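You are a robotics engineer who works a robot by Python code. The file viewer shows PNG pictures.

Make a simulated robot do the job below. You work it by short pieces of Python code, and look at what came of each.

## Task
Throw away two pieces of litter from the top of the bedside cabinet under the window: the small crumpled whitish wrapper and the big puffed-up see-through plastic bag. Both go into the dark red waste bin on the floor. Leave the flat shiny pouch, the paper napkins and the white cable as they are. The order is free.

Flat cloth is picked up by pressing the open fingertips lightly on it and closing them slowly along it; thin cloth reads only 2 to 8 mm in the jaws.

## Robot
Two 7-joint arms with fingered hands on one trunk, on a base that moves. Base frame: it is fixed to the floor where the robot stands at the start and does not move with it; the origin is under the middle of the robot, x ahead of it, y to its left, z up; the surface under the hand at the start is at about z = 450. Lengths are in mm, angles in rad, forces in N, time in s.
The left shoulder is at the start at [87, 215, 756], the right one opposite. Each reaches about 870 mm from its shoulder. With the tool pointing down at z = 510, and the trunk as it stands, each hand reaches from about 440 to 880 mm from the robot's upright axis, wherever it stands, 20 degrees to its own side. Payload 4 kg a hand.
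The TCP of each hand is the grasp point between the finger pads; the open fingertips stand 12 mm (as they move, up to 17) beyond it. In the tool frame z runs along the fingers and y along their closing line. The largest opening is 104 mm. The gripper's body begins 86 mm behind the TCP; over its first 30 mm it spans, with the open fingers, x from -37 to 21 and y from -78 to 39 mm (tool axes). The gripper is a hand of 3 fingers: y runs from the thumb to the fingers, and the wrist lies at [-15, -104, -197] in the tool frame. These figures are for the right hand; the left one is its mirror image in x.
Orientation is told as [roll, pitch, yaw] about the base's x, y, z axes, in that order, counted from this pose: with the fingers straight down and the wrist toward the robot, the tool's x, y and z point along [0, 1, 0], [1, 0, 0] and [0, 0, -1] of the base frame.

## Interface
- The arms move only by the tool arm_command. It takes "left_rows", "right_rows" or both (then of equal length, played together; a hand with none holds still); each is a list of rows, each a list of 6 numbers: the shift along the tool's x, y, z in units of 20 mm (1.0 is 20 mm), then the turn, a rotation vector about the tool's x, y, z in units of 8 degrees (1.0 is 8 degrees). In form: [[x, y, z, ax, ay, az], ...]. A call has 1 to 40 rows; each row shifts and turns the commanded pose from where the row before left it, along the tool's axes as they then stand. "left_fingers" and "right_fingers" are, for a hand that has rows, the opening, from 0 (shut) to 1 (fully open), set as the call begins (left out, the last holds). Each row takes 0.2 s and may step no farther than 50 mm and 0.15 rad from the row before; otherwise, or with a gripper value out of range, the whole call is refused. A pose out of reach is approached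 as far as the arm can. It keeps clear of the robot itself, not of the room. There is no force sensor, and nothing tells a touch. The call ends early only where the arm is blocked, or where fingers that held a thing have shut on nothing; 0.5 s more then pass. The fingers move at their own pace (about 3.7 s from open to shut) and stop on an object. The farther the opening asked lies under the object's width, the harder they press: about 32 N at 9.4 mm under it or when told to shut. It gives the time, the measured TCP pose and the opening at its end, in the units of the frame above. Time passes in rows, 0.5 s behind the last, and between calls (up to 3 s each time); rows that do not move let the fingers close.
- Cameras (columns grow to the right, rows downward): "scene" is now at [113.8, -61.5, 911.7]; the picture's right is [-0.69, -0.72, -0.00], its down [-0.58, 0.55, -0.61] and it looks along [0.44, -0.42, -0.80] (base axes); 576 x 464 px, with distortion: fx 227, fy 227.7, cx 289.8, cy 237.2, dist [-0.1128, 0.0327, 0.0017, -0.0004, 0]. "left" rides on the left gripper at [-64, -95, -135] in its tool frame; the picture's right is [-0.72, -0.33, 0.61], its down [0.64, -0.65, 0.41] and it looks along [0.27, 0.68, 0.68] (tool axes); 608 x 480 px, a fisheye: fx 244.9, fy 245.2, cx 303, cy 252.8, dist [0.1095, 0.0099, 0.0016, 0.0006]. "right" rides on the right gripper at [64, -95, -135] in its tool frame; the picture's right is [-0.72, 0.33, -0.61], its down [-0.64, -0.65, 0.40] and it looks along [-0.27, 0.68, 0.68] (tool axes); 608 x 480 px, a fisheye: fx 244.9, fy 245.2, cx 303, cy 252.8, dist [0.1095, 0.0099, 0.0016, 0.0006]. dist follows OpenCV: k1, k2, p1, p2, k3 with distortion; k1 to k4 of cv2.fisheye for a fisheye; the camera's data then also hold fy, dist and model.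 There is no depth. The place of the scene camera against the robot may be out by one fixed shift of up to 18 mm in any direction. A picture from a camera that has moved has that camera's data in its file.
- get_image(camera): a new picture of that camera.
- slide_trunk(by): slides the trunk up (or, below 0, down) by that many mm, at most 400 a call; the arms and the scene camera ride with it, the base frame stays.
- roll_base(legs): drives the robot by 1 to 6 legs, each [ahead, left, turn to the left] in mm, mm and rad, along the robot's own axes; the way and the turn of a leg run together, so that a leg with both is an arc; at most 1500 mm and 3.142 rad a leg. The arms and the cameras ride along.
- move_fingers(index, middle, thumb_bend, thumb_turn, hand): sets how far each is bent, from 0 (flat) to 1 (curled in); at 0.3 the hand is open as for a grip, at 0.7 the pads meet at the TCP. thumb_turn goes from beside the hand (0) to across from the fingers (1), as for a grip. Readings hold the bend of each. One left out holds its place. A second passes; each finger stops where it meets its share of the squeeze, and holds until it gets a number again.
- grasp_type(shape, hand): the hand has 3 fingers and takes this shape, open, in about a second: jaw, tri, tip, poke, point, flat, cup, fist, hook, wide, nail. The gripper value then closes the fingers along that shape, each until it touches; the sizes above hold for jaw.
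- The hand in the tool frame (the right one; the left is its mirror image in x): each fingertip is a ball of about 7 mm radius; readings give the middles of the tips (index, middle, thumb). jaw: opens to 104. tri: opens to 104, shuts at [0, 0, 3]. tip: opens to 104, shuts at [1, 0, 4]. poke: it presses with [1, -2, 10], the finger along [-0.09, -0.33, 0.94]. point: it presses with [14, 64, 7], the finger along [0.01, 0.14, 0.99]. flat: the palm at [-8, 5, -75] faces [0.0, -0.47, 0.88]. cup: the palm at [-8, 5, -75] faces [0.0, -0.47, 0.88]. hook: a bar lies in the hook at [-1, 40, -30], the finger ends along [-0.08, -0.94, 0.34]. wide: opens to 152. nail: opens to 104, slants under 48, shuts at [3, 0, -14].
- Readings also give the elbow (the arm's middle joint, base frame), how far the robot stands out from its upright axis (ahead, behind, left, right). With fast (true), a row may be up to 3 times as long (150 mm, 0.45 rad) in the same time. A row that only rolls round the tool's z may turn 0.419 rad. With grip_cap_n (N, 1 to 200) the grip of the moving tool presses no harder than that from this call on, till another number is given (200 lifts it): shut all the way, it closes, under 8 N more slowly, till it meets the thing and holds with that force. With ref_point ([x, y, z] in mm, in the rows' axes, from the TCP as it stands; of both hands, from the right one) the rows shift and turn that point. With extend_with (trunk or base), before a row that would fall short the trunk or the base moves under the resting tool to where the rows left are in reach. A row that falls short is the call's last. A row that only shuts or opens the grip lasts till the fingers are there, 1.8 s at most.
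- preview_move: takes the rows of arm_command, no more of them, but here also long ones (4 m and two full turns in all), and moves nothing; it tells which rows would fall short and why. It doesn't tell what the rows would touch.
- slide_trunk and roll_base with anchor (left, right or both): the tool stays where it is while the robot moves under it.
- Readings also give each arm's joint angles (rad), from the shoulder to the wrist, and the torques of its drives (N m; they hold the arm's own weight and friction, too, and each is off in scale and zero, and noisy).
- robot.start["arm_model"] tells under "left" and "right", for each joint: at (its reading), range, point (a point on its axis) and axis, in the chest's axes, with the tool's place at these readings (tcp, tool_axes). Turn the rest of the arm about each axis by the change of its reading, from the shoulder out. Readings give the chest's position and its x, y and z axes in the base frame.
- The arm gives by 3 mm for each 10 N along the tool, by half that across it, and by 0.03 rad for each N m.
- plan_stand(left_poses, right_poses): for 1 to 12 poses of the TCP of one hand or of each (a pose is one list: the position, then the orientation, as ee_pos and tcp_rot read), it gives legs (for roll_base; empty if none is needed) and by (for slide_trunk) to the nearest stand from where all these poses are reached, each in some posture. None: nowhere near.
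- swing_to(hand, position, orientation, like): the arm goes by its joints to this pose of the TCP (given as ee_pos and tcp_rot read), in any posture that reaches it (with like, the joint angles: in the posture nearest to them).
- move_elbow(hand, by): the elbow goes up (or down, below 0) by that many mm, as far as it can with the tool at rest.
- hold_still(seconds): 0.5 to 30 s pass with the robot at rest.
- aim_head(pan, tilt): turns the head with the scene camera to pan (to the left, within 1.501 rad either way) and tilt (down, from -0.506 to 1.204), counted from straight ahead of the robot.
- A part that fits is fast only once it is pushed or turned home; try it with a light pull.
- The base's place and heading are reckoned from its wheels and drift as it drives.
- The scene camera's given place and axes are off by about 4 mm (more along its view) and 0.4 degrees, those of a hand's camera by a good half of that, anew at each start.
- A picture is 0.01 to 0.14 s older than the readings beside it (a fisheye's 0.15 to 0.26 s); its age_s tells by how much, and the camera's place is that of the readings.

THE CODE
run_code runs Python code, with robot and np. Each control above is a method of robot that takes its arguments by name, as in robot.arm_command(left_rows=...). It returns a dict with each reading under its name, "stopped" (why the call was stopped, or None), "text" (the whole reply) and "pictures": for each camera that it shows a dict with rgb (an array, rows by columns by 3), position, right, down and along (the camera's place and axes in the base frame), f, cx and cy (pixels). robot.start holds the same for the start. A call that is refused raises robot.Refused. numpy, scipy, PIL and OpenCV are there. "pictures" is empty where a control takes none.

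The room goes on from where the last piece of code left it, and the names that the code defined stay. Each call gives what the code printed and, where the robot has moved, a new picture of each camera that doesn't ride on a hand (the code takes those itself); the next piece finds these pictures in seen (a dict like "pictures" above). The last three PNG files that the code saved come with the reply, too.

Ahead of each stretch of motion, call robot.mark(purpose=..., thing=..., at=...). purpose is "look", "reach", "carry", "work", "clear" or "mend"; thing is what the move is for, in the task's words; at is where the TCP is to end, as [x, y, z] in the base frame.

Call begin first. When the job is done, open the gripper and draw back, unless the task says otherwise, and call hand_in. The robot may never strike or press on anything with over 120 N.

Request:
begin()

```text
The code runs in /workdir/runs/start0.
clock: 0.0
left_ee_pos: [529.9, -86.7, 979.2]
left_tcp_rot: [0.001, 0.001, 0.001]
left_grip_width: 103.6
left_shape: jaw
left_bend: [0.3, 0.3, 0.3, 0.97]
left_fingertips: [[-5.7, 58.4, 2.8], [10.7, 59.4, 4.4], [-0.1, -59.3, 2.0]]
left_joint angles: [2.211, 0.319, -0.689, 0.829, 1.087, -2.011, 0.871]
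left_joint torques: [13.02, 6.95, 3.94, 0.32, -0.47, 0.36, -0.18]
left_elbow: [329.2, 140.1, 954.2]
right_ee_pos: [335.6, -388.1, 691.1]
right_tcp_rot: [0.001, 0.002, 0.002]
right_grip_width: 103.5
right_shape: jaw
right_bend: [0.3, 0.3, 0.3, 0.97]
right_fingertips: [[5.6, 57.7, 2.4], [-11.1, 59.0, 4.0], [-0.3, -57.8, 1.9]]
right_joint angles: [-0.702, 1.414, 1.321, 2.372, 1.682, -1.504, 0.531]
right_joint torques: [1.63, 7.62, 5.23, -2.33, -0.24, 0.56, 0.13]
right_elbow: [-13.4, -538.5, 729.9]
trunk travel left (down, up): [-140.0, 800.0]
robot x, y, heading: [3.6, -1.6, 0.002]
stands out: [605.0, 306.0, 316.0, 610.0]
chest position: [1.2, -1.6, 723.3]
chest axes: [[1.0, 0.0, -0.0017], [0.0, 1.0, 0.0023], [0.0017, -0.0023, 1.0]]
head pan, tilt: [-0.763, 0.918]
at 0 s; pictures: scene
```

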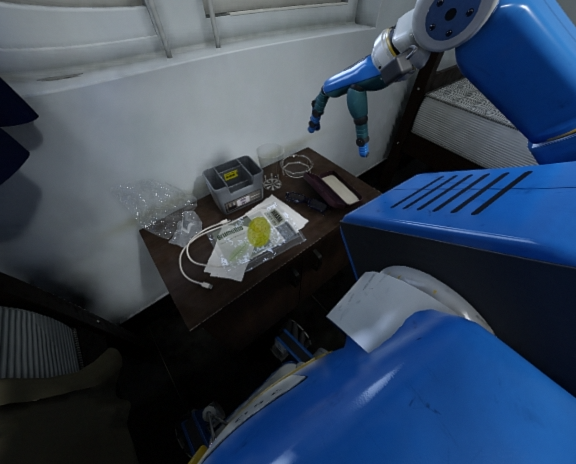

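```python
from PIL import Image
import cv2, json
print(robot.start.keys())
print(robot.start['arm_model'])
def save(p,name,scale=2,gamma=1.0,crop=None):
    a=p['rgb']
    if crop: a=a[crop[1]:crop[3],crop[0]:crop[2]]
    a=(255*(a/255.0)**gamma).astype(np.uint8)
    Image.fromarray(a).resize((int(a.shape[1]*scale),int(a.shape[0]*scale)),Image.LANCZOS).save(name)
P={}
for c in ['scene','left','right']:
    r=robot.get_image(camera=c)
    p=r['pictures'][c]; P[c]=p
    print({k:v for k,v in p.items() if k!='rgb'})
    save(p,c+'.png',2,0.7)
```

```text
dict_keys(['stopped', 'text', 'clock', 'left_ee_pos', 'left_tcp_rot', 'left_grip_width', 'left_shape', 'left_bend', 'left_fingertips', 'left_joint angles', 'left_joint torques', 'left_elbow', 'right_ee_pos', 'right_tcp_rot', 'right_grip_width', 'right_shape', 'right_bend', 'right_fingertips', 'right_joint angles', 'right_joint torques', 'right_elbow', 'trunk travel left (down, up)', 'robot x, y, heading', 'stands out', 'chest position', 'chest axes', 'head pan, tilt', 'pictures', 'arm_model'])
{'left': {'at': [2.21203, 0.31852, -0.68958, 0.82851, 1.08699, -2.01079, 0.87144], 'range': [[-1.15192, 2.96706], [-0.40143, 2.56563], [-2.56563, 2.56563], [0.03491, 2.51327], [-2.86234, 2.86234], [-2.00713, 2.00713], [-3.00197, 3.00197]], 'point': [[68.8, 156.6, 0.6], [85.3, 216.9, 32.1], [162.2, 201.8, 87.6], [327.8, 142.7, 229.5], [375.9, 84.6, 305.0], [421.0, -65.5, 456.0], [454.2, -65.6, 412.1]], 'axis': [[0.0005, -0.956, -0.2934], [-0.5994, -0.2351, 0.7651], [-0.8003, 0.1577, -0.5785], [0.3932, -0.5905, -0.7048], [-0.2073, 0.6899, -0.6936], [-0.6101, -0.6454, -0.4596], [-0.6036, 0.0027, 0.7973]], 'slides': [False, False, False, False, False, False, False], 'tcp': [525.9, -81.3, 259.0], 'tool_axes': [[-0.0001, 1.0, -0.0035], [1.0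, 0.0001, 0.0022], [0.0022, -0.0035, -1.0]]}, 'right': {'at': [-0.70197, 1.41389, 1.32156, 2.37225, 1.68285, -1.50447, 0.53093], 'range': [[-1.15192, 2.96706], [-0.40143, 2.56563], [-2.56563, 2.56563], [0.03491, 2.51327], [-2.86234, 2.86234], [-2.00713, 2.00713], [-3.00197, 3.00197]], 'point': [[68.8, -153.4, 1.3], [55.4, -221.9, 6.1], [28.1, -313.8, 0.9], [-13.2, -535.9, 6.9], [71.3, -509.4, 66.4], [229.1, -398.8, 167.4], [262.3, -399.0, 123.5]], 'axis': [[-0.0005, -0.9547, 0.2977], [-0.7646, 0.1922, 0.6152], [-0.2848, -0.957, -0.0549], [-0.5984, 0.1327, 0.7901], [0.7256, 0.5081, 0.4641], [0.4047, -0.8605, 0.3095], [0.6035, -0.003, -0.7974]], 'slides': [False, False, False, False, False, False, False], 'tcp': [334.0, -384.5, -29.7], 'tool_axes': [[-0.001, 1.0, -0.0045], [1.0, 0.001, 0.0021], [0.0021, -0.0045, -1.0]]}}
{'position': array([113.8, -61.5, 911.7]), 'right': array([-6.904e-01, -7.234e-01, -5.000e-04]), 'down': array([-0.5757,  0.5499, -0.6052]), 'along': array([ 0.438 , -0.4175, -0.7961]), 'f': 227.0, 'cx': 289.8, 'cy': 237.2, 'fy': 227.7, 'dist': array([-0.1128,  0.0327,  0.0017, -0.0004,  0.    ]), 'model': 'radial', 'age_s': 0.026}
{'position': array([ 435.1, -151.5, 1115.6]), 'right': array([-0.3273, -0.7182, -0.6141]), 'down': array([-0.6527,  0.6417, -0.4026]), 'along': array([ 0.6832,  0.2691, -0.6789]), 'f': 244.9, 'cx': 303.0, 'cy': 252.8, 'fy': 245.2, 'dist': array([0.1095, 0.0099, 0.0016, 0.0006]), 'model': 'fisheye', 'age_s': 0.258}
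{'position': array([ 242.2, -323. ,  826.9]), 'right': array([ 0.3275, -0.7185,  0.6136]), 'down': array([-0.6523, -0.6418, -0.4034]), 'along': array([ 0.6836, -0.2681, -0.6788]), 'f': 244.9, 'cx': 303.0, 'cy': 252.8, 'fy': 245.2, 'dist': array([0.1095, 0.0099, 0.0016, 0.0006]), 'model': 'fisheye', 'age_s': 0.197}
at 0 s; pictures: scene.png, left.png, right.png
```

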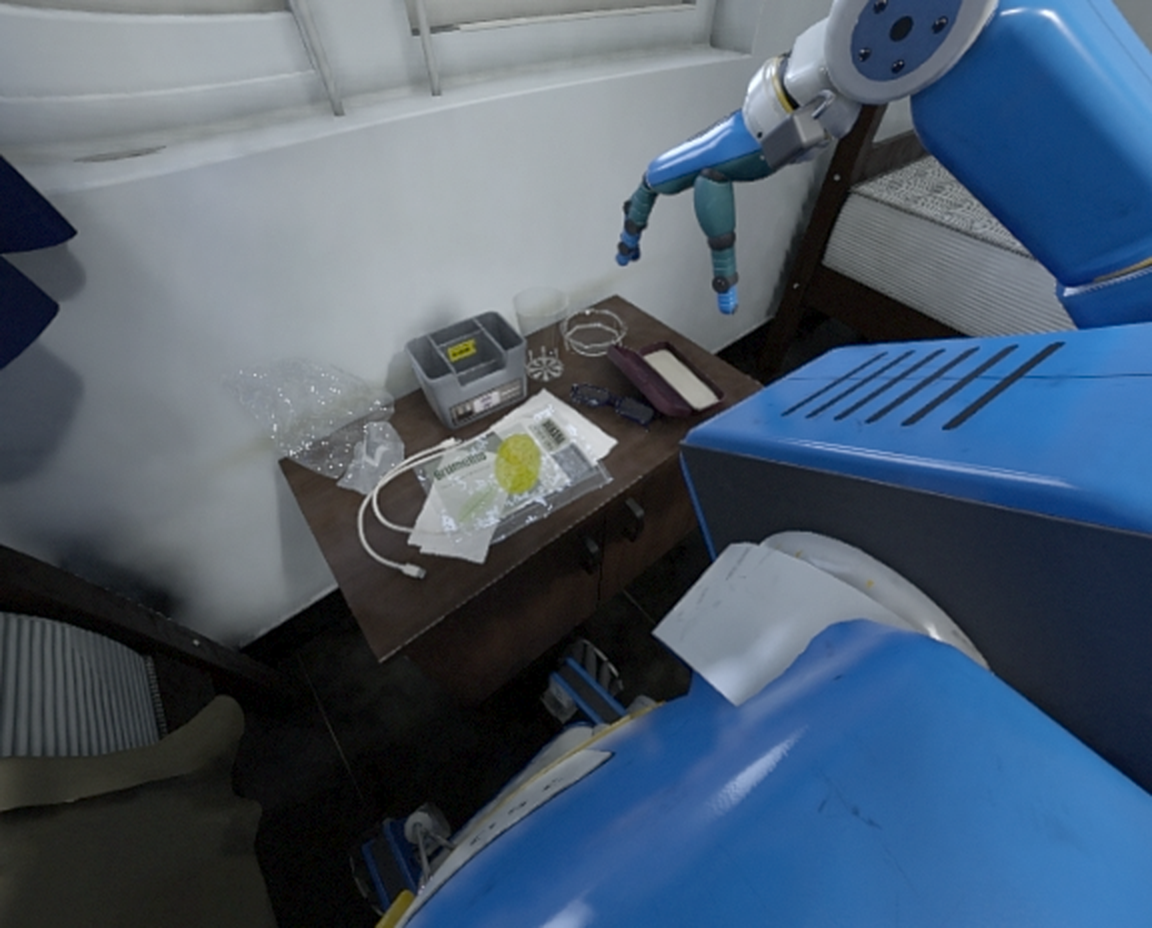

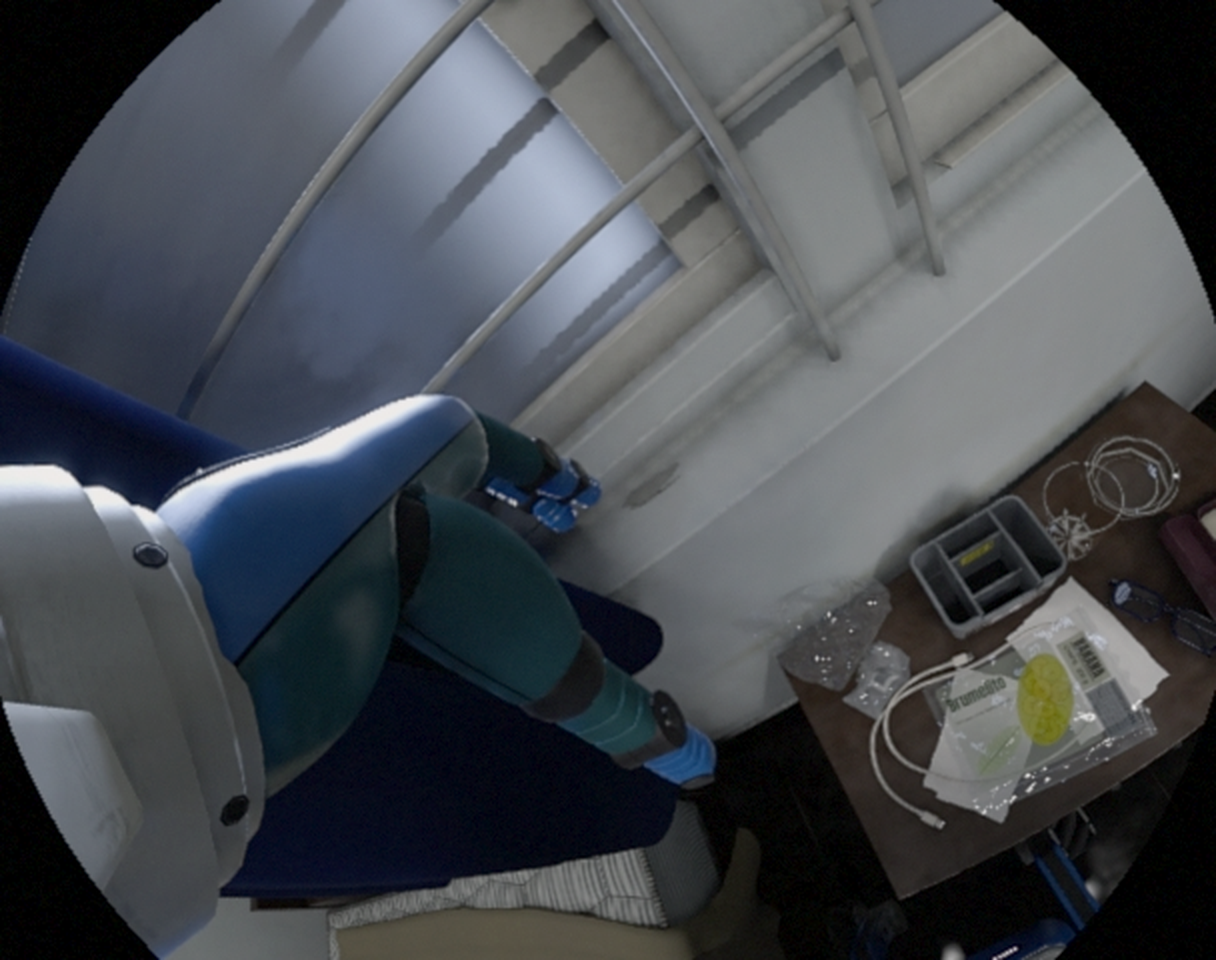

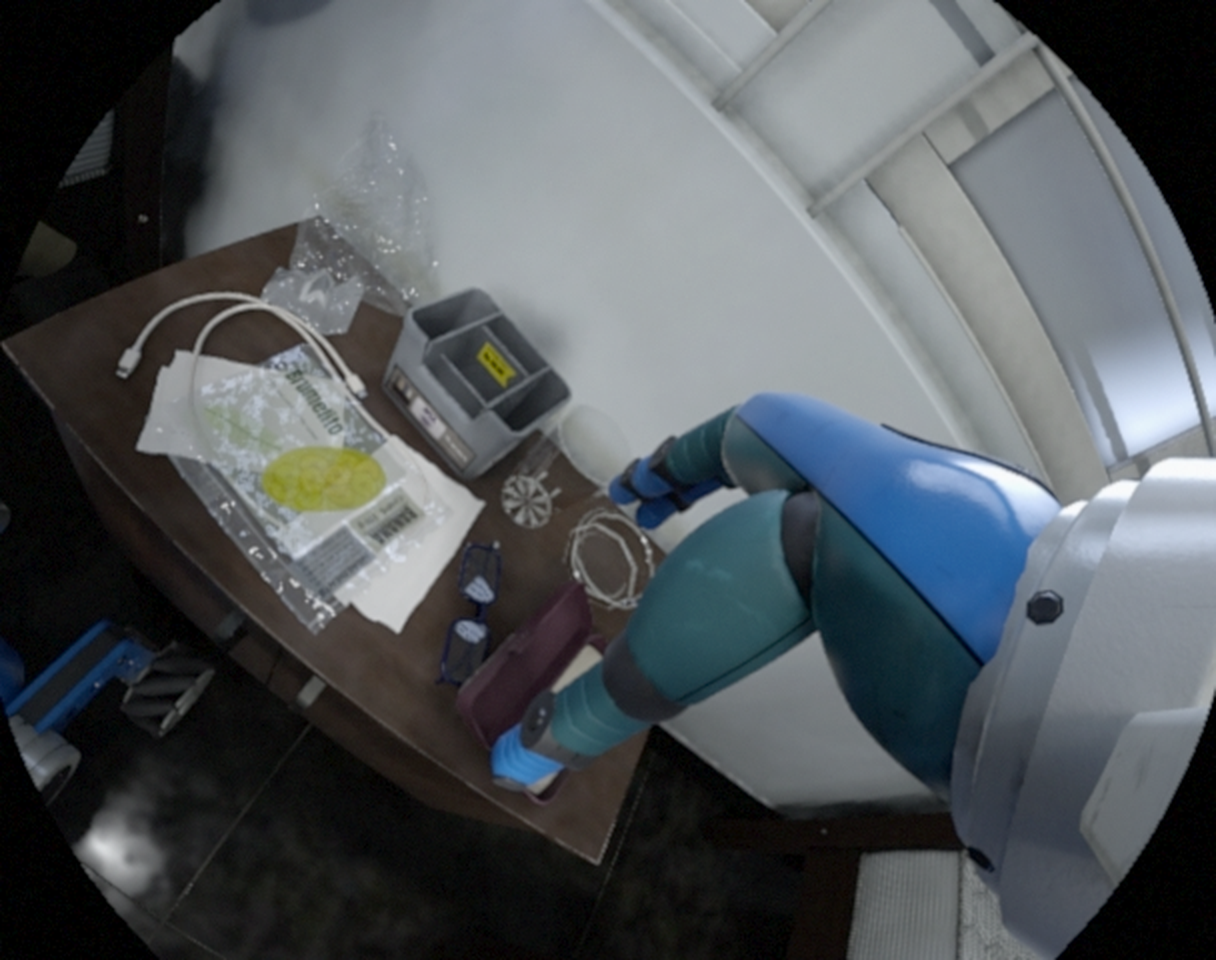

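```python
def ray(p,u,v):
    K=np.array([[p['f'],0,p['cx']],[0,p.get('fy',p['f']),p['cy']],[0,0,1.]])
    pt=np.array([[[u,v]]],float)
    if p['model']=='fisheye': n=cv2.fisheye.undistortPoints(pt,K,np.array(p['dist'],float))[0,0]
    else: n=cv2.undistortPointsIter(pt,K,np.array(p['dist'],float),None,None,(3,100,1e-9))[0,0]
    d=n[0]*np.array(p['right'])+n[1]*np.array(p['down'])+np.array(p['along'])
    return np.array(p['position'],float),d/np.linalg.norm(d)
def proj(p,X):
    X=np.atleast_2d(np.array(X,float))-p['position']
    x=X@p['right'];y=X@p['down'];z=X@p['along']
    k=p['dist']
    if p['model']=='fisheye':
        r=np.hypot(x,y);th=np.arctan2(r,z);td=th*(1+k[0]*th**2+k[1]*th**4+k[2]*th**6+k[3]*th**8)
        a=x/r*td;b=y/r*td
    else:
        a=x/z;b=y/z;r2=a*a+b*b;f=1+k[0]*r2+k[1]*r2**2+k[4]*r2**3
        a,b=a*f+2*k[2]*a*b+k[3]*(r2+2*a*a), b*f+k[2]*(r2+2*b*b)+2*k[3]*a*b
        a=np.where((z>0)&(r2<5),a,1e3)
    return np.stack([a*p['f']+p['cx'],b*p['fy']+p['cy']],1)
def onz(p,u,v,z):
    o,d=ray(p,u,v);return o+d*(z-o[2])/d[2]
def tri(obs):
    A=np.zeros((3,3));b=np.zeros(3);R=[]
    for p,u,v in obs:
        o,d=ray(p,u,v);M=np.eye(3)-np.outer(d,d);A+=M;b+=M@o;R.append((o,M))
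    X=np.linalg.solve(A,b)
    return X.round(1),[round(np.linalg.norm(M@(X-o)),1) for o,M in R]
np.set_printoptions(suppress=True,precision=2)
S,L,Rr=P['scene'],P['left'],P['right']
print('near-left corner',tri([(S,380/2,660/2),(L,899/2,897/2),(Rr,2/2,345/2)]))
print('far-left corner',tri([(S,279/2,461/2),(L,779/2,657/2),(Rr,316/2,216/2)]))
print('far-right corner',tri([(S,616/2,294/2),(L,1145/2,381/2)]))
print('plug',tri([(S,421/2,574/2),(L,940/2,824/2),(Rr,123/2,373/2)]))
print('near right',onz(Rr,598/2,862/2,450))
print('wrapper',tri([(S,376/2,455/2),(L,882/2,678/2),(Rr,315/2,293/2)]))
save(S,'a.png',8,0.7,(100,165,230,265))
save(L,'b.png',8,0.7,(370,275,500,385))
save(Rr,'c.png',8,0.7,(110,45,240,185))
```

```text
near-left corner (array([333.1,   4.1, 454.2]), [np.float64(3.5), np.float64(3.4), np.float64(3.9)])
far-left corner (array([652.8, -19.6, 460.9]), [np.float64(4.1), np.float64(2.9), np.float64(5.8)])
far-right corner (array([ 615.3, -625.8,  461.8]), [np.float64(4.8), np.float64(4.8)])
plug (array([381.3, -77.7, 460.2]), [np.float64(2.8), np.float64(2.8), np.float64(2.7)])
near right [ 293.79 -611.85  450.  ]
wrapper (array([ 548.6, -118. ,  482. ]), [np.float64(4.8), np.float64(4.2), np.float64(3.6)])
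at 0 s; pictures: a.png, b.png, c.png
```

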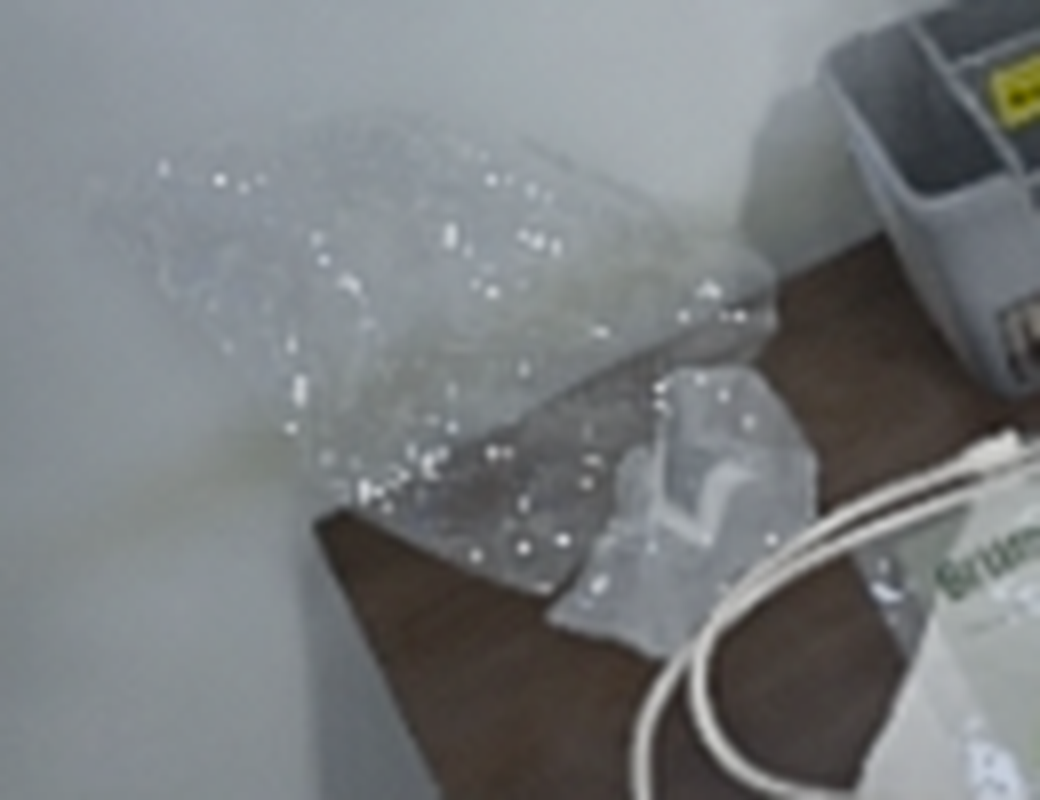

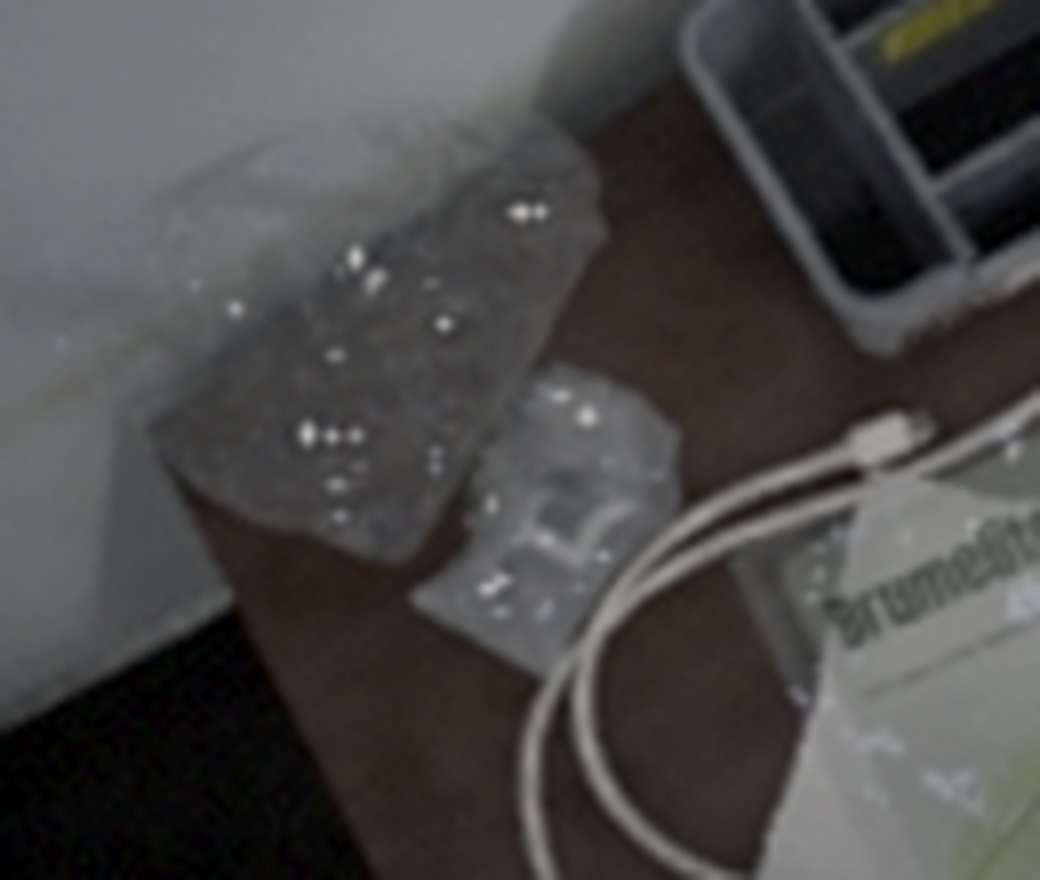

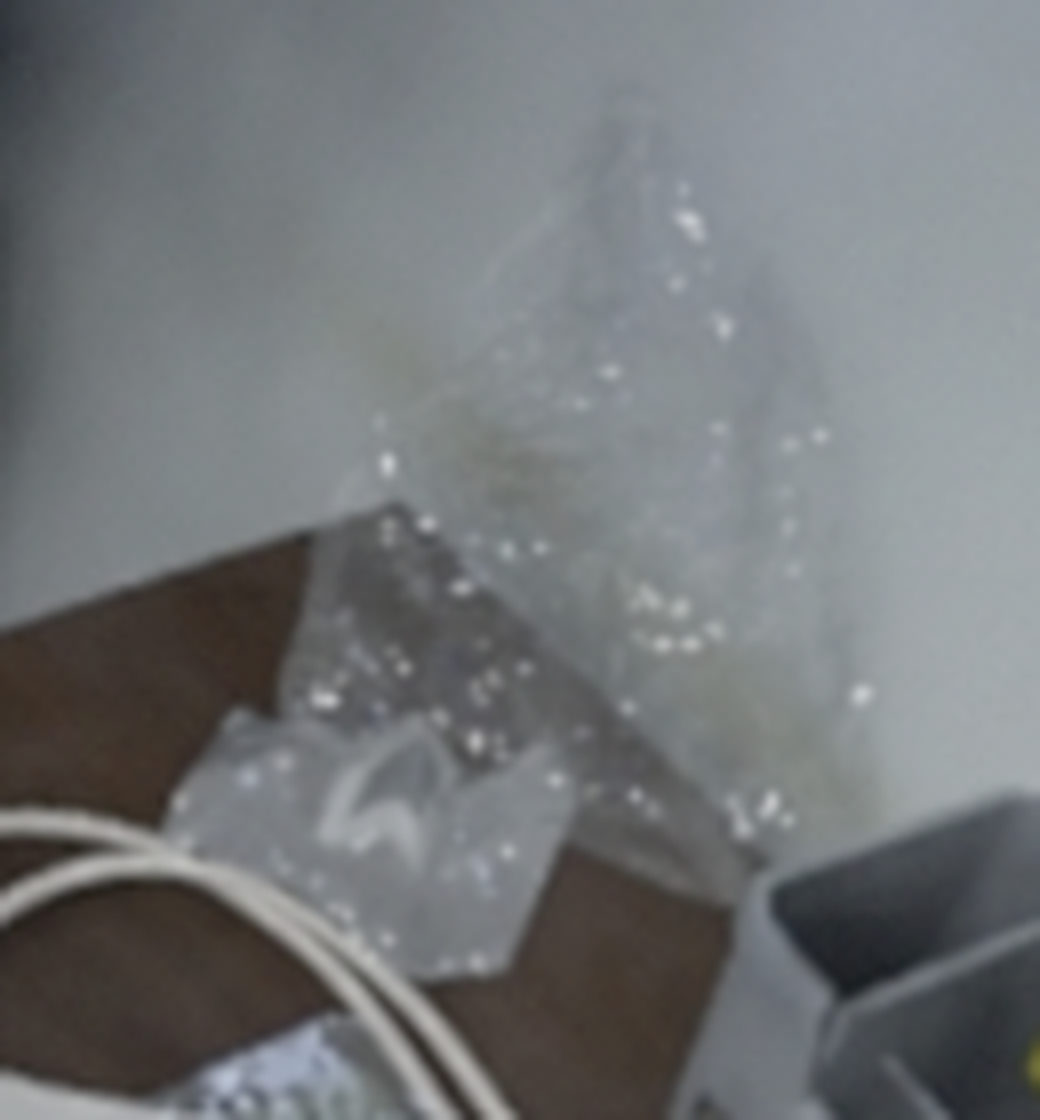

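```python
save(S,'a.png',2,0.4);save(L,'b.png',2,0.4);save(Rr,'c.png',2,0.4)
```

```text
at 0 s; pictures: a.png, b.png, c.png
```

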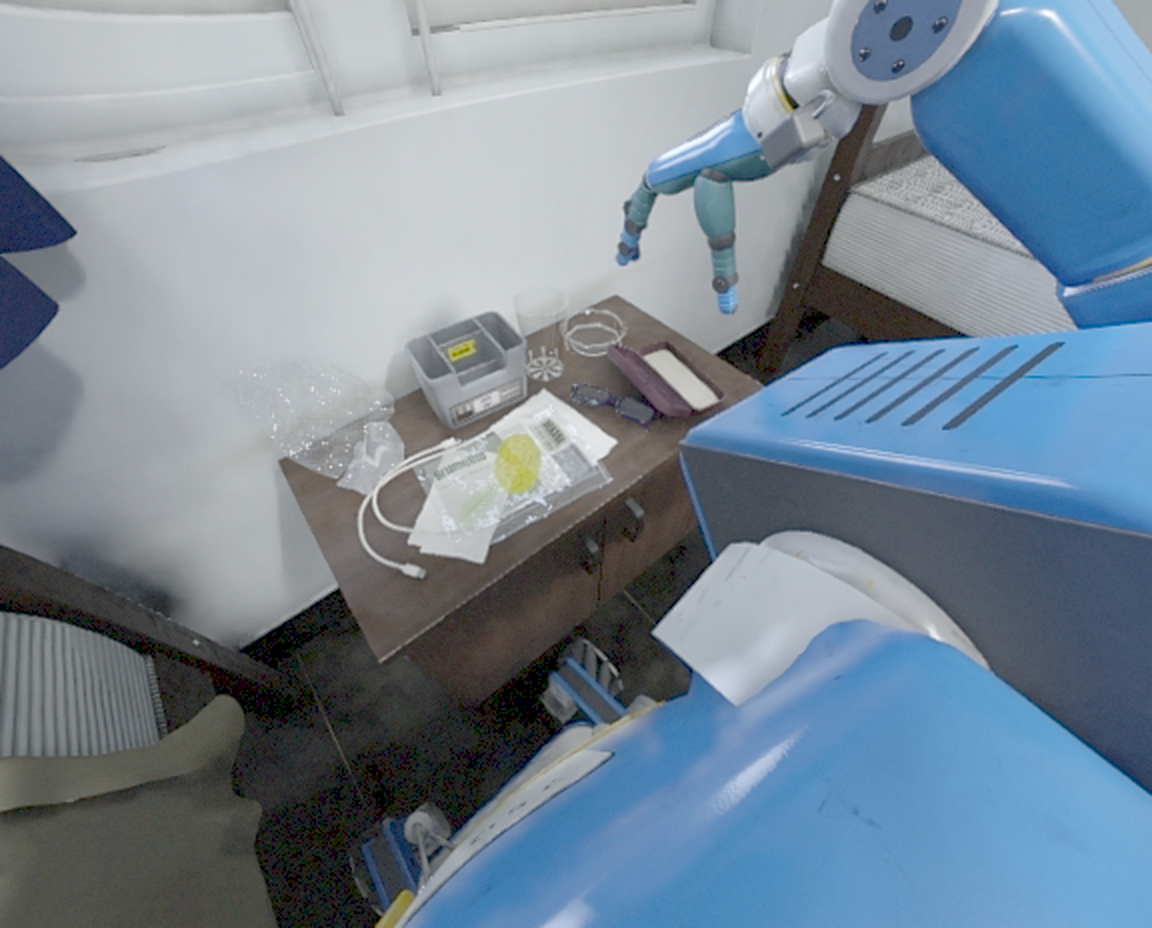

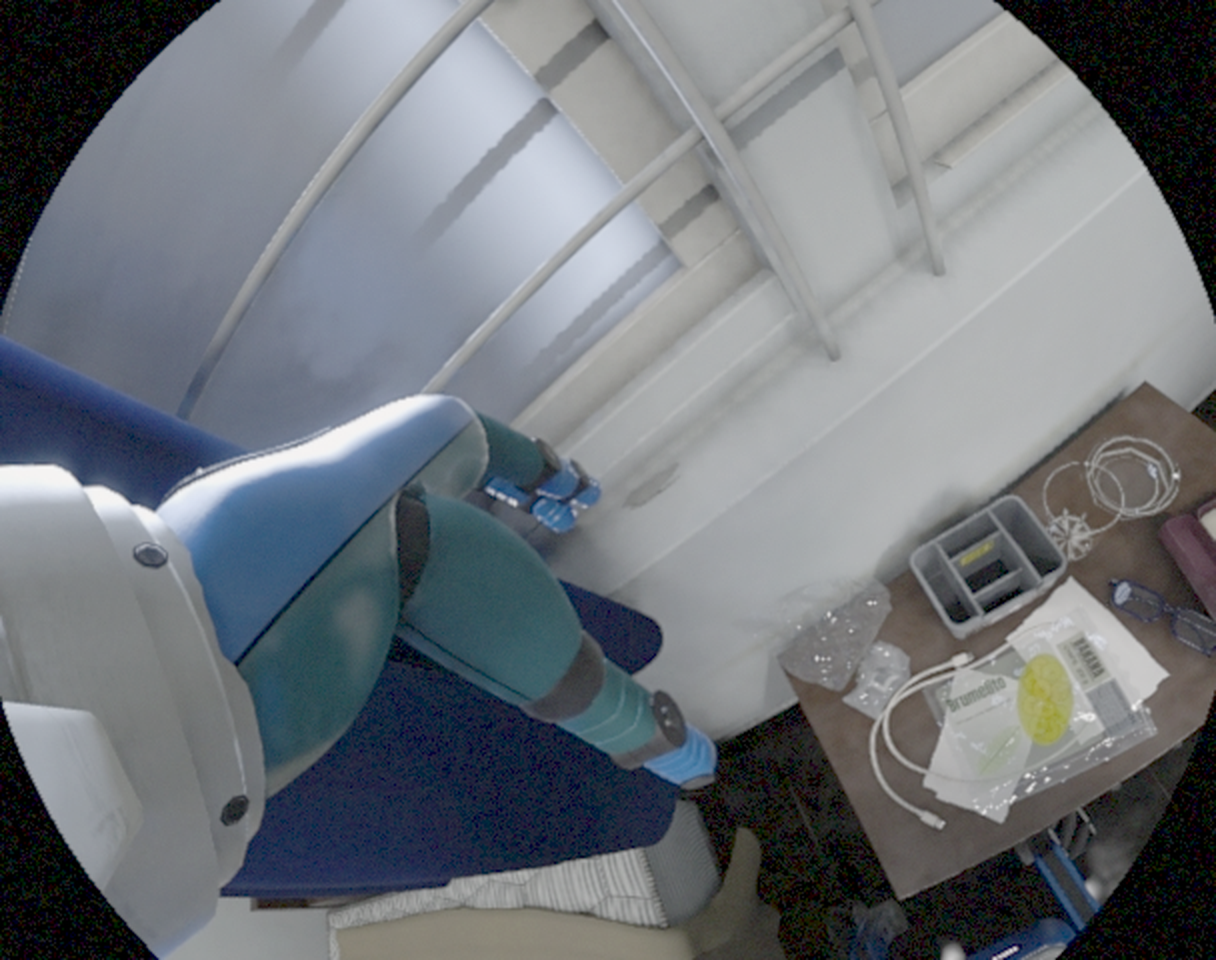

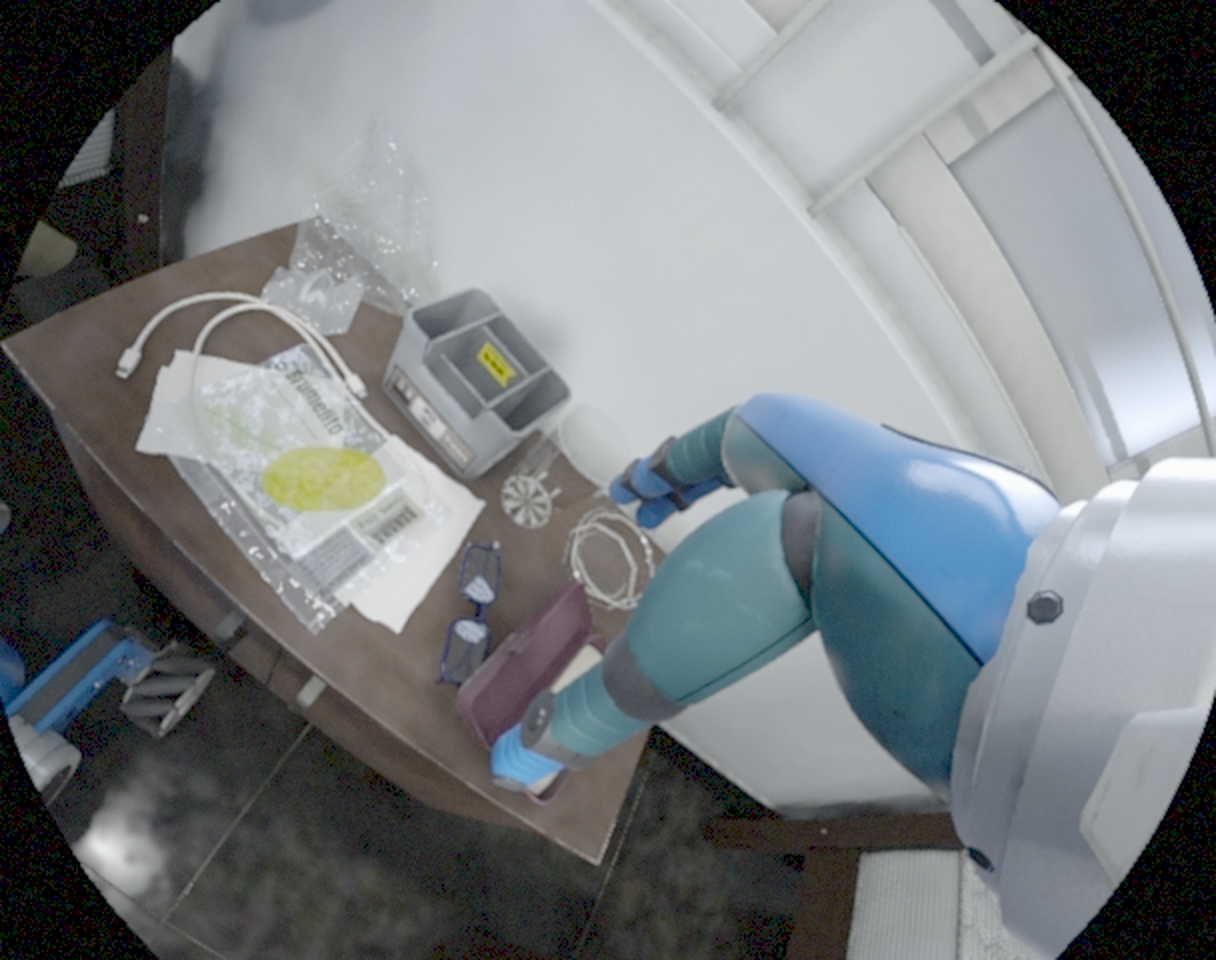

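```python
robot.mark(purpose='look',thing='dark red waste bin',at=[335.6,-388.1,691.1])
r=robot.aim_head(pan=1.5,tilt=0.6)
S2=robot.get_image(camera='scene')['pictures']['scene']
print({k:v for k,v in S2.items() if k!='rgb'})
save(S2,'a.png',2,0.5)
```

```text
{'position': array([ 59. , 102. , 942.7]), 'right': array([ 1.  , -0.07, -0.  ]), 'down': array([-0.04, -0.56, -0.83]), 'along': array([ 0.06,  0.82, -0.56]), 'f': 227.0, 'cx': 289.8, 'cy': 237.2, 'fy': 227.7, 'dist': array([-0.11,  0.03,  0.  , -0.  ,  0.  ]), 'model': 'radial', 'age_s': 0.027}
at 3 s; pictures: scene, a.png
```

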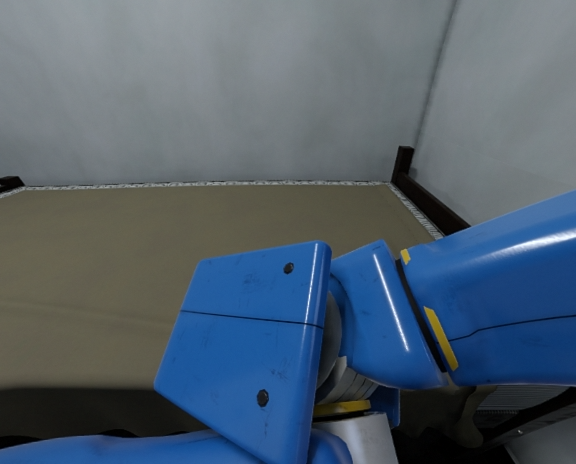

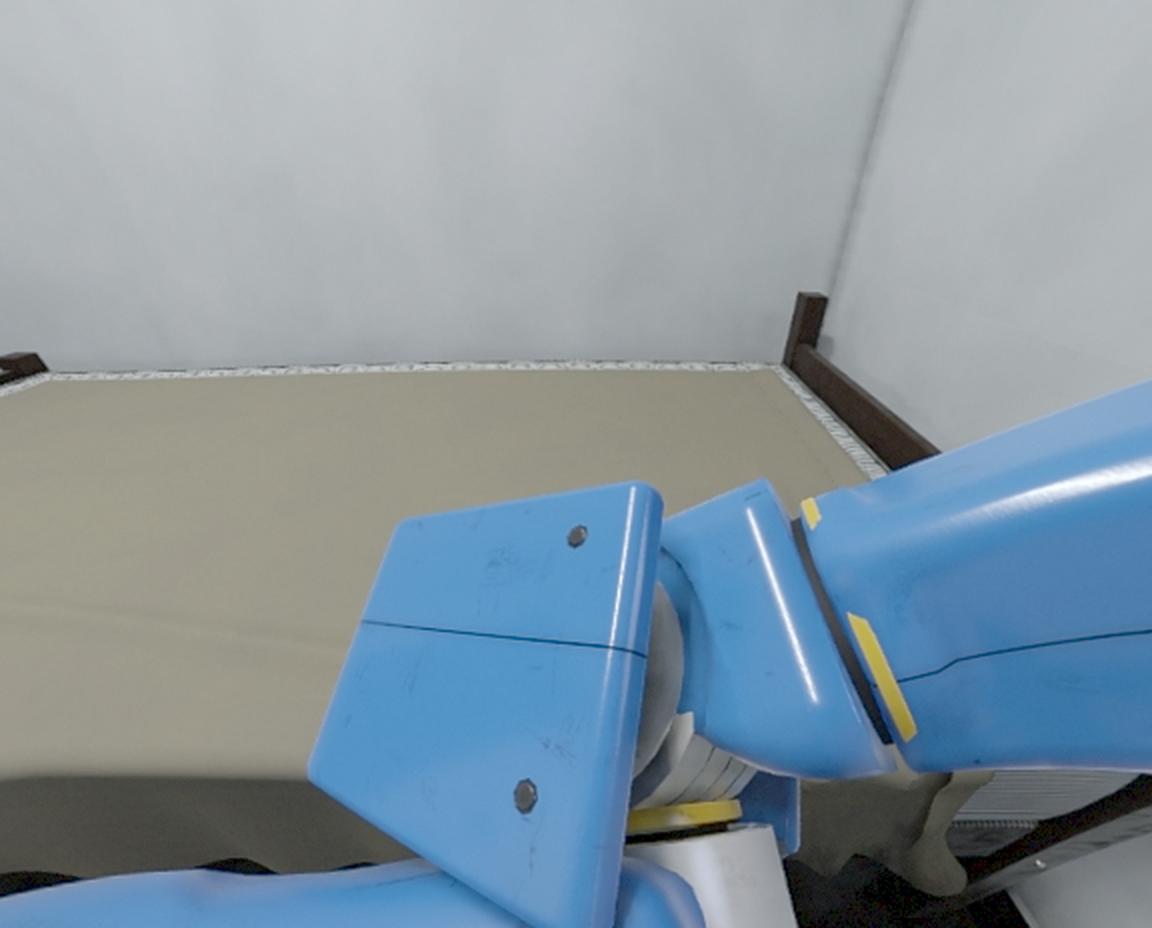

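```python
r=robot.aim_head(pan=-1.5,tilt=0.6)
S3=robot.get_image(camera='scene')['pictures']['scene']
print({k:v for k,v in S3.items() if k!='rgb'})
save(S3,'a.png',2,0.5)
```

```text
{'position': array([  59. , -106.1,  942.2]), 'right': array([-1.  , -0.07,  0.  ]), 'down': array([-0.04,  0.57, -0.82]), 'along': array([ 0.06, -0.82, -0.57]), 'f': 227.0, 'cx': 289.8, 'cy': 237.2, 'fy': 227.7, 'dist': array([-0.11,  0.03,  0.  , -0.  ,  0.  ]), 'model': 'radial', 'age_s': 0.049}
at 6 s; pictures: scene, a.png
```

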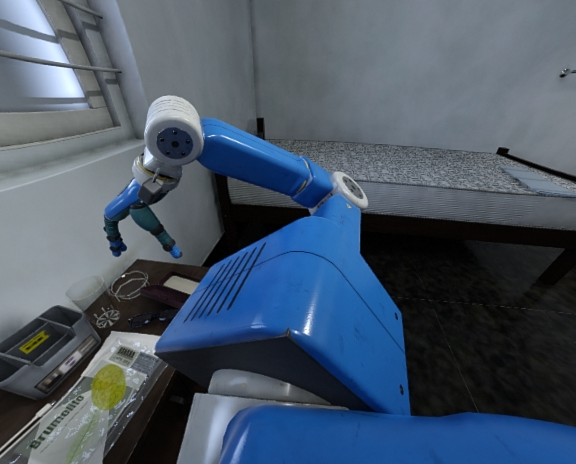

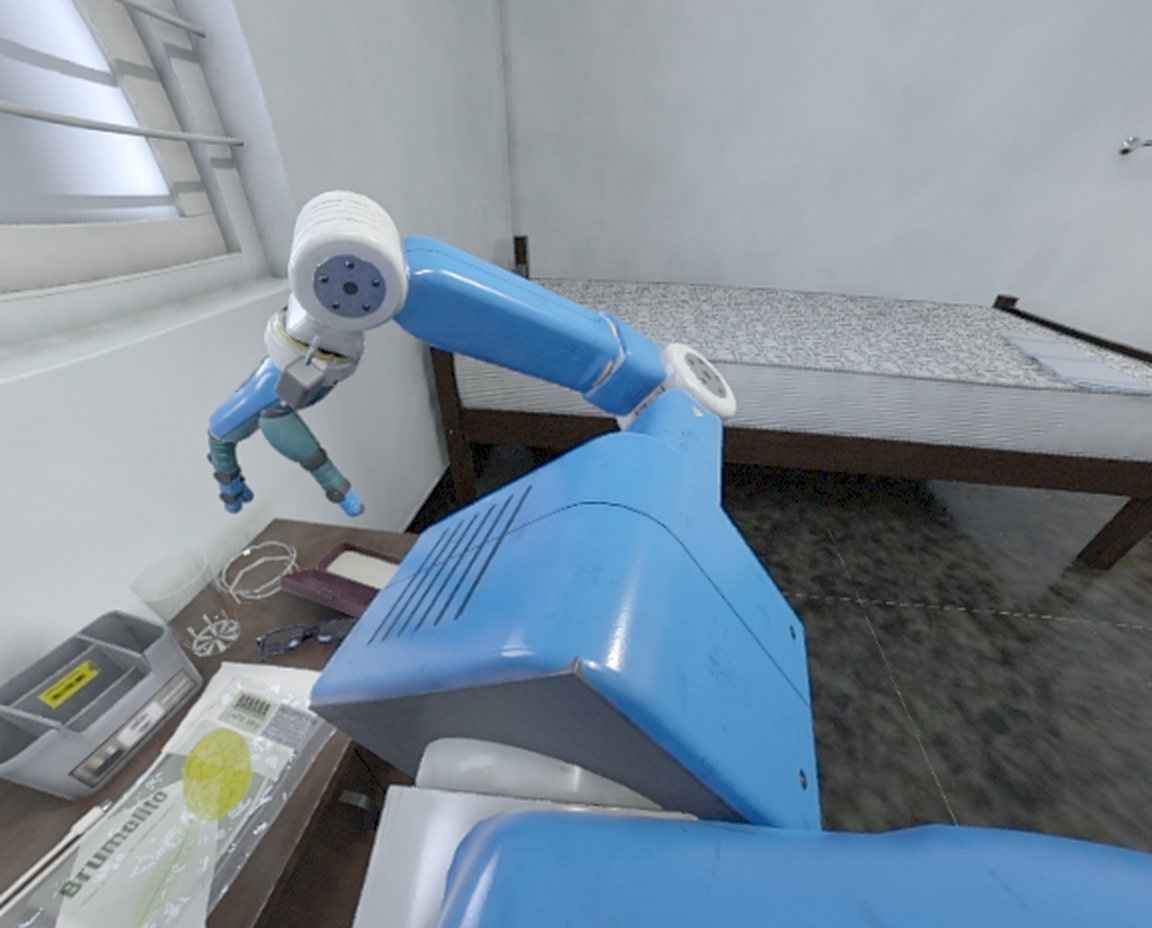

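```python
robot.mark(purpose='look',thing='crumpled wrapper and plastic bag',at=[335.6,-388.1,691.1])
r=robot.aim_head(pan=-0.15,tilt=0.72)
def avg(c,n=6):
    ps=[robot.get_image(camera=c)['pictures'][c] for i in range(n)]
    p=dict(ps[-1]);p['rgb']=np.mean([q['rgb'].astype(float) for q in ps],0)
    return p
S4=avg('scene');L4=avg('left');R4=avg('right')
print({k:v for k,v in S4.items() if k!='rgb'})
print(np.abs(L4['rgb']-L['rgb']).mean())
save(S4,'a.png',2,0.7)
u,v=proj(S4,[580,-100,500])[0].astype(int);print(u,v)
save(S4,'b.png',8,0.8,(u-65,v-55,u+65,v+55))
print(r['text'])
```

```text
{'position': array([149. , -16.9, 930.2]), 'right': array([-0.15, -0.99, -0.  ]), 'down': array([-0.65,  0.1 , -0.75]), 'along': array([ 0.74, -0.11, -0.66]), 'f': 227.0, 'cx': 289.8, 'cy': 237.2, 'fy': 227.7, 'dist': array([-0.11,  0.03,  0.  , -0.  ,  0.  ]), 'model': 'radial', 'age_s': 0.042}
3.1146577652899614
296 249
clock: 7.4
left_ee_pos: [530.0, -86.6, 979.5]
left_tcp_rot: [0.001, 0.001, 0.001]
left_grip_width: 103.6
left_shape: jaw
left_bend: [0.3, 0.3, 0.3, 0.97]
left_fingertips: [[-5.7, 58.4, 2.8], [10.7, 59.4, 4.4], [-0.1, -59.3, 2.0]]
left_joint angles: [2.215, 0.318, -0.689, 0.824, 1.087, -2.011, 0.867]
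left_joint torques: [12.99, 6.36, 3.69, 0.16, -0.49, 0.46, -0.15]
left_elbow: [328.6, 136.8, 951.3]
right_ee_pos: [335.6, -388.2, 691.5]
right_tcp_rot: [0.002, 0.002, 0.002]
right_grip_width: 103.5
right_shape: jaw
right_bend: [0.3, 0.3, 0.3, 0.97]
right_fingertips: [[5.6, 57.7, 2.4], [-11.1, 59.0, 4.0], [-0.3, -57.8, 1.9]]
right_joint angles: [-0.702, 1.415, 1.323, 2.37, 1.684, -1.506, 0.531]
right_joint torques: [1.34, 7.67, 5.04, -2.36, -0.28, 0.53, 0.11]
right_elbow: [-13.6, -538.0, 729.8]
trunk travel left (down, up): [-140.0, 800.0]
robot x, y, heading: [3.6, -1.6, 0.002]
stands out: [605.0, 305.0, 316.0, 610.0]
chest position: [1.2, -1.6, 723.3]
chest axes: [[1.0, 0.0, -0.0017], [0.0, 1.0, 0.0022], [0.0017, -0.0022, 1.0]]
head pan, tilt: [-0.152, 0.719]
at 7 s; pictures: scene, a.png, b.png
```

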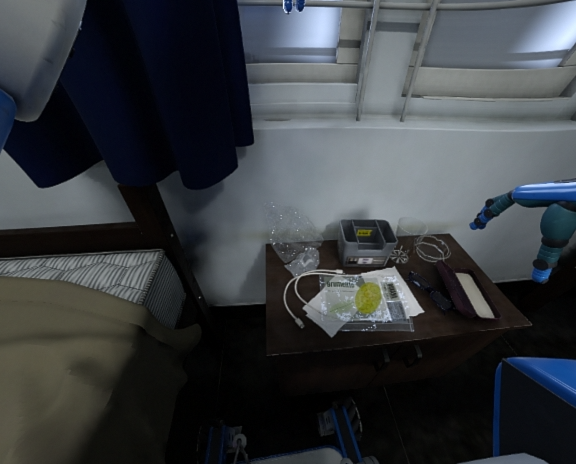

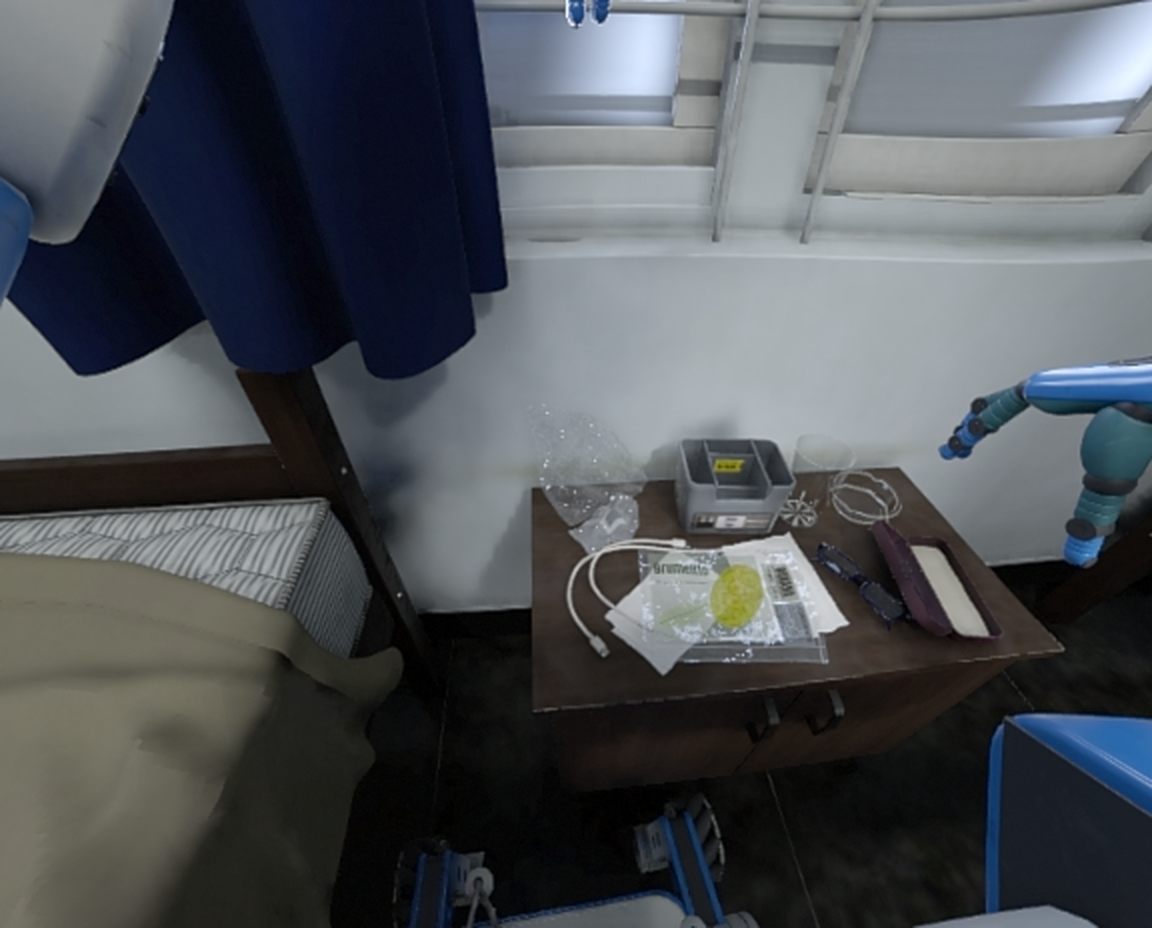

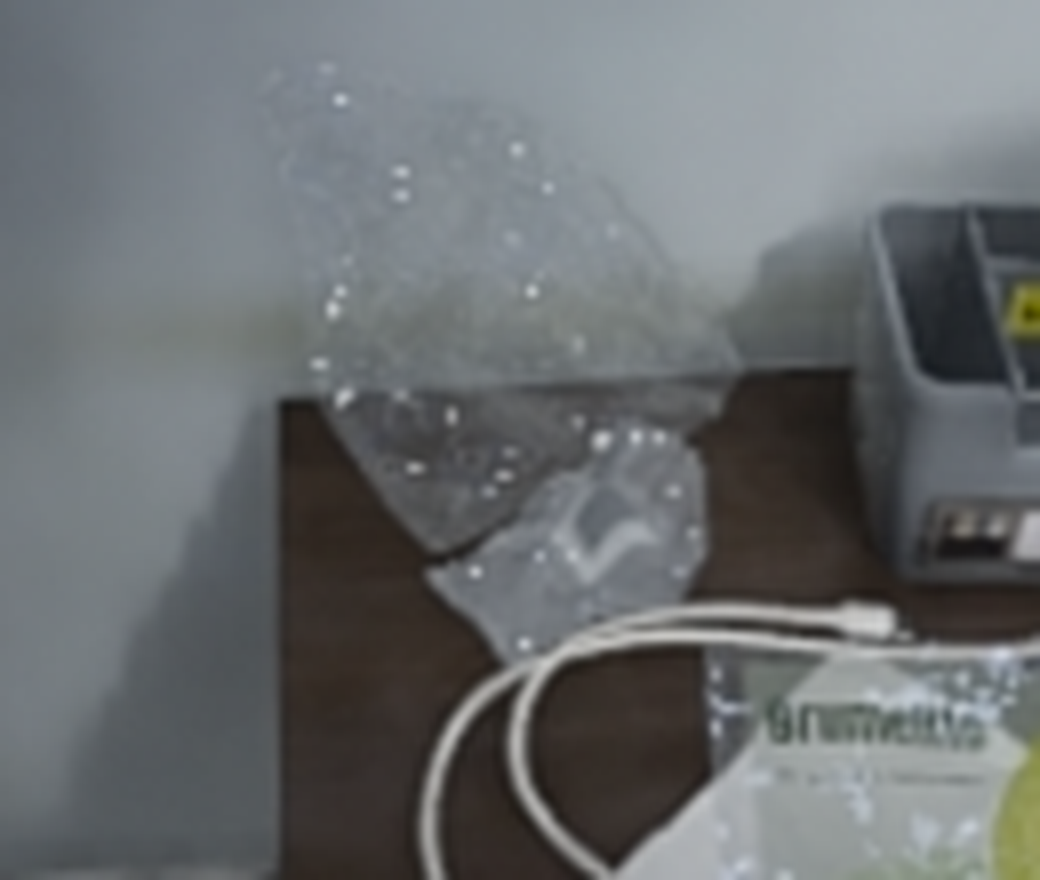

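```python
def enh(p,name,crop,scale=8,lo=None,hi=None,pts=None,grid=True):
    a=p['rgb'][crop[1]:crop[3],crop[0]:crop[2]].astype(np.float32)
    lo=np.percentile(a,1) if lo is None else lo; hi=np.percentile(a,99) if hi is None else hi
    a=cv2.resize(a,None,fx=scale,fy=scale,interpolation=cv2.INTER_CUBIC)
    a=np.ascontiguousarray((np.clip((a-lo)/(hi-lo),0,1)*255).astype(np.uint8))
    if grid:
        st=10 if scale>=5 else 50
        for u in range((crop[0]//st+1)*st,crop[2],st):
            x=int((u-crop[0]+.5)*scale);cv2.line(a,(x,0),(x,8),(255,255,0),1);cv2.putText(a,str(u),(x-14,22),0,0.45,(255,255,0),1)
            for v in range((crop[1]//st+1)*st,crop[3],st): cv2.circle(a,(x,int((v-crop[1]+.5)*scale)),1,(255,255,0),-1)
        for v in range((crop[1]//st+1)*st,crop[3],st):
            y=int((v-crop[1]+.5)*scale);cv2.putText(a,str(v),(0,y+5),0,0.45,(255,255,0),1)
    if pts is not None:
        for X,col in pts:
            for u,v in proj(p,X): cv2.circle(a,(int((u-crop[0]+.5)*scale),int((v-crop[1]+.5)*scale)),3,col,-1)
    Image.fromarray(a).save(name)
enh(S4,'a.png',(245,190,355,300),9)
enh(L4,'b.png',(370,275,490,375),9)
enh(R4,'c.png',(115,45,235,180),8)
```

```text
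at 7 s; pictures: a.png, b.png, c.png
```

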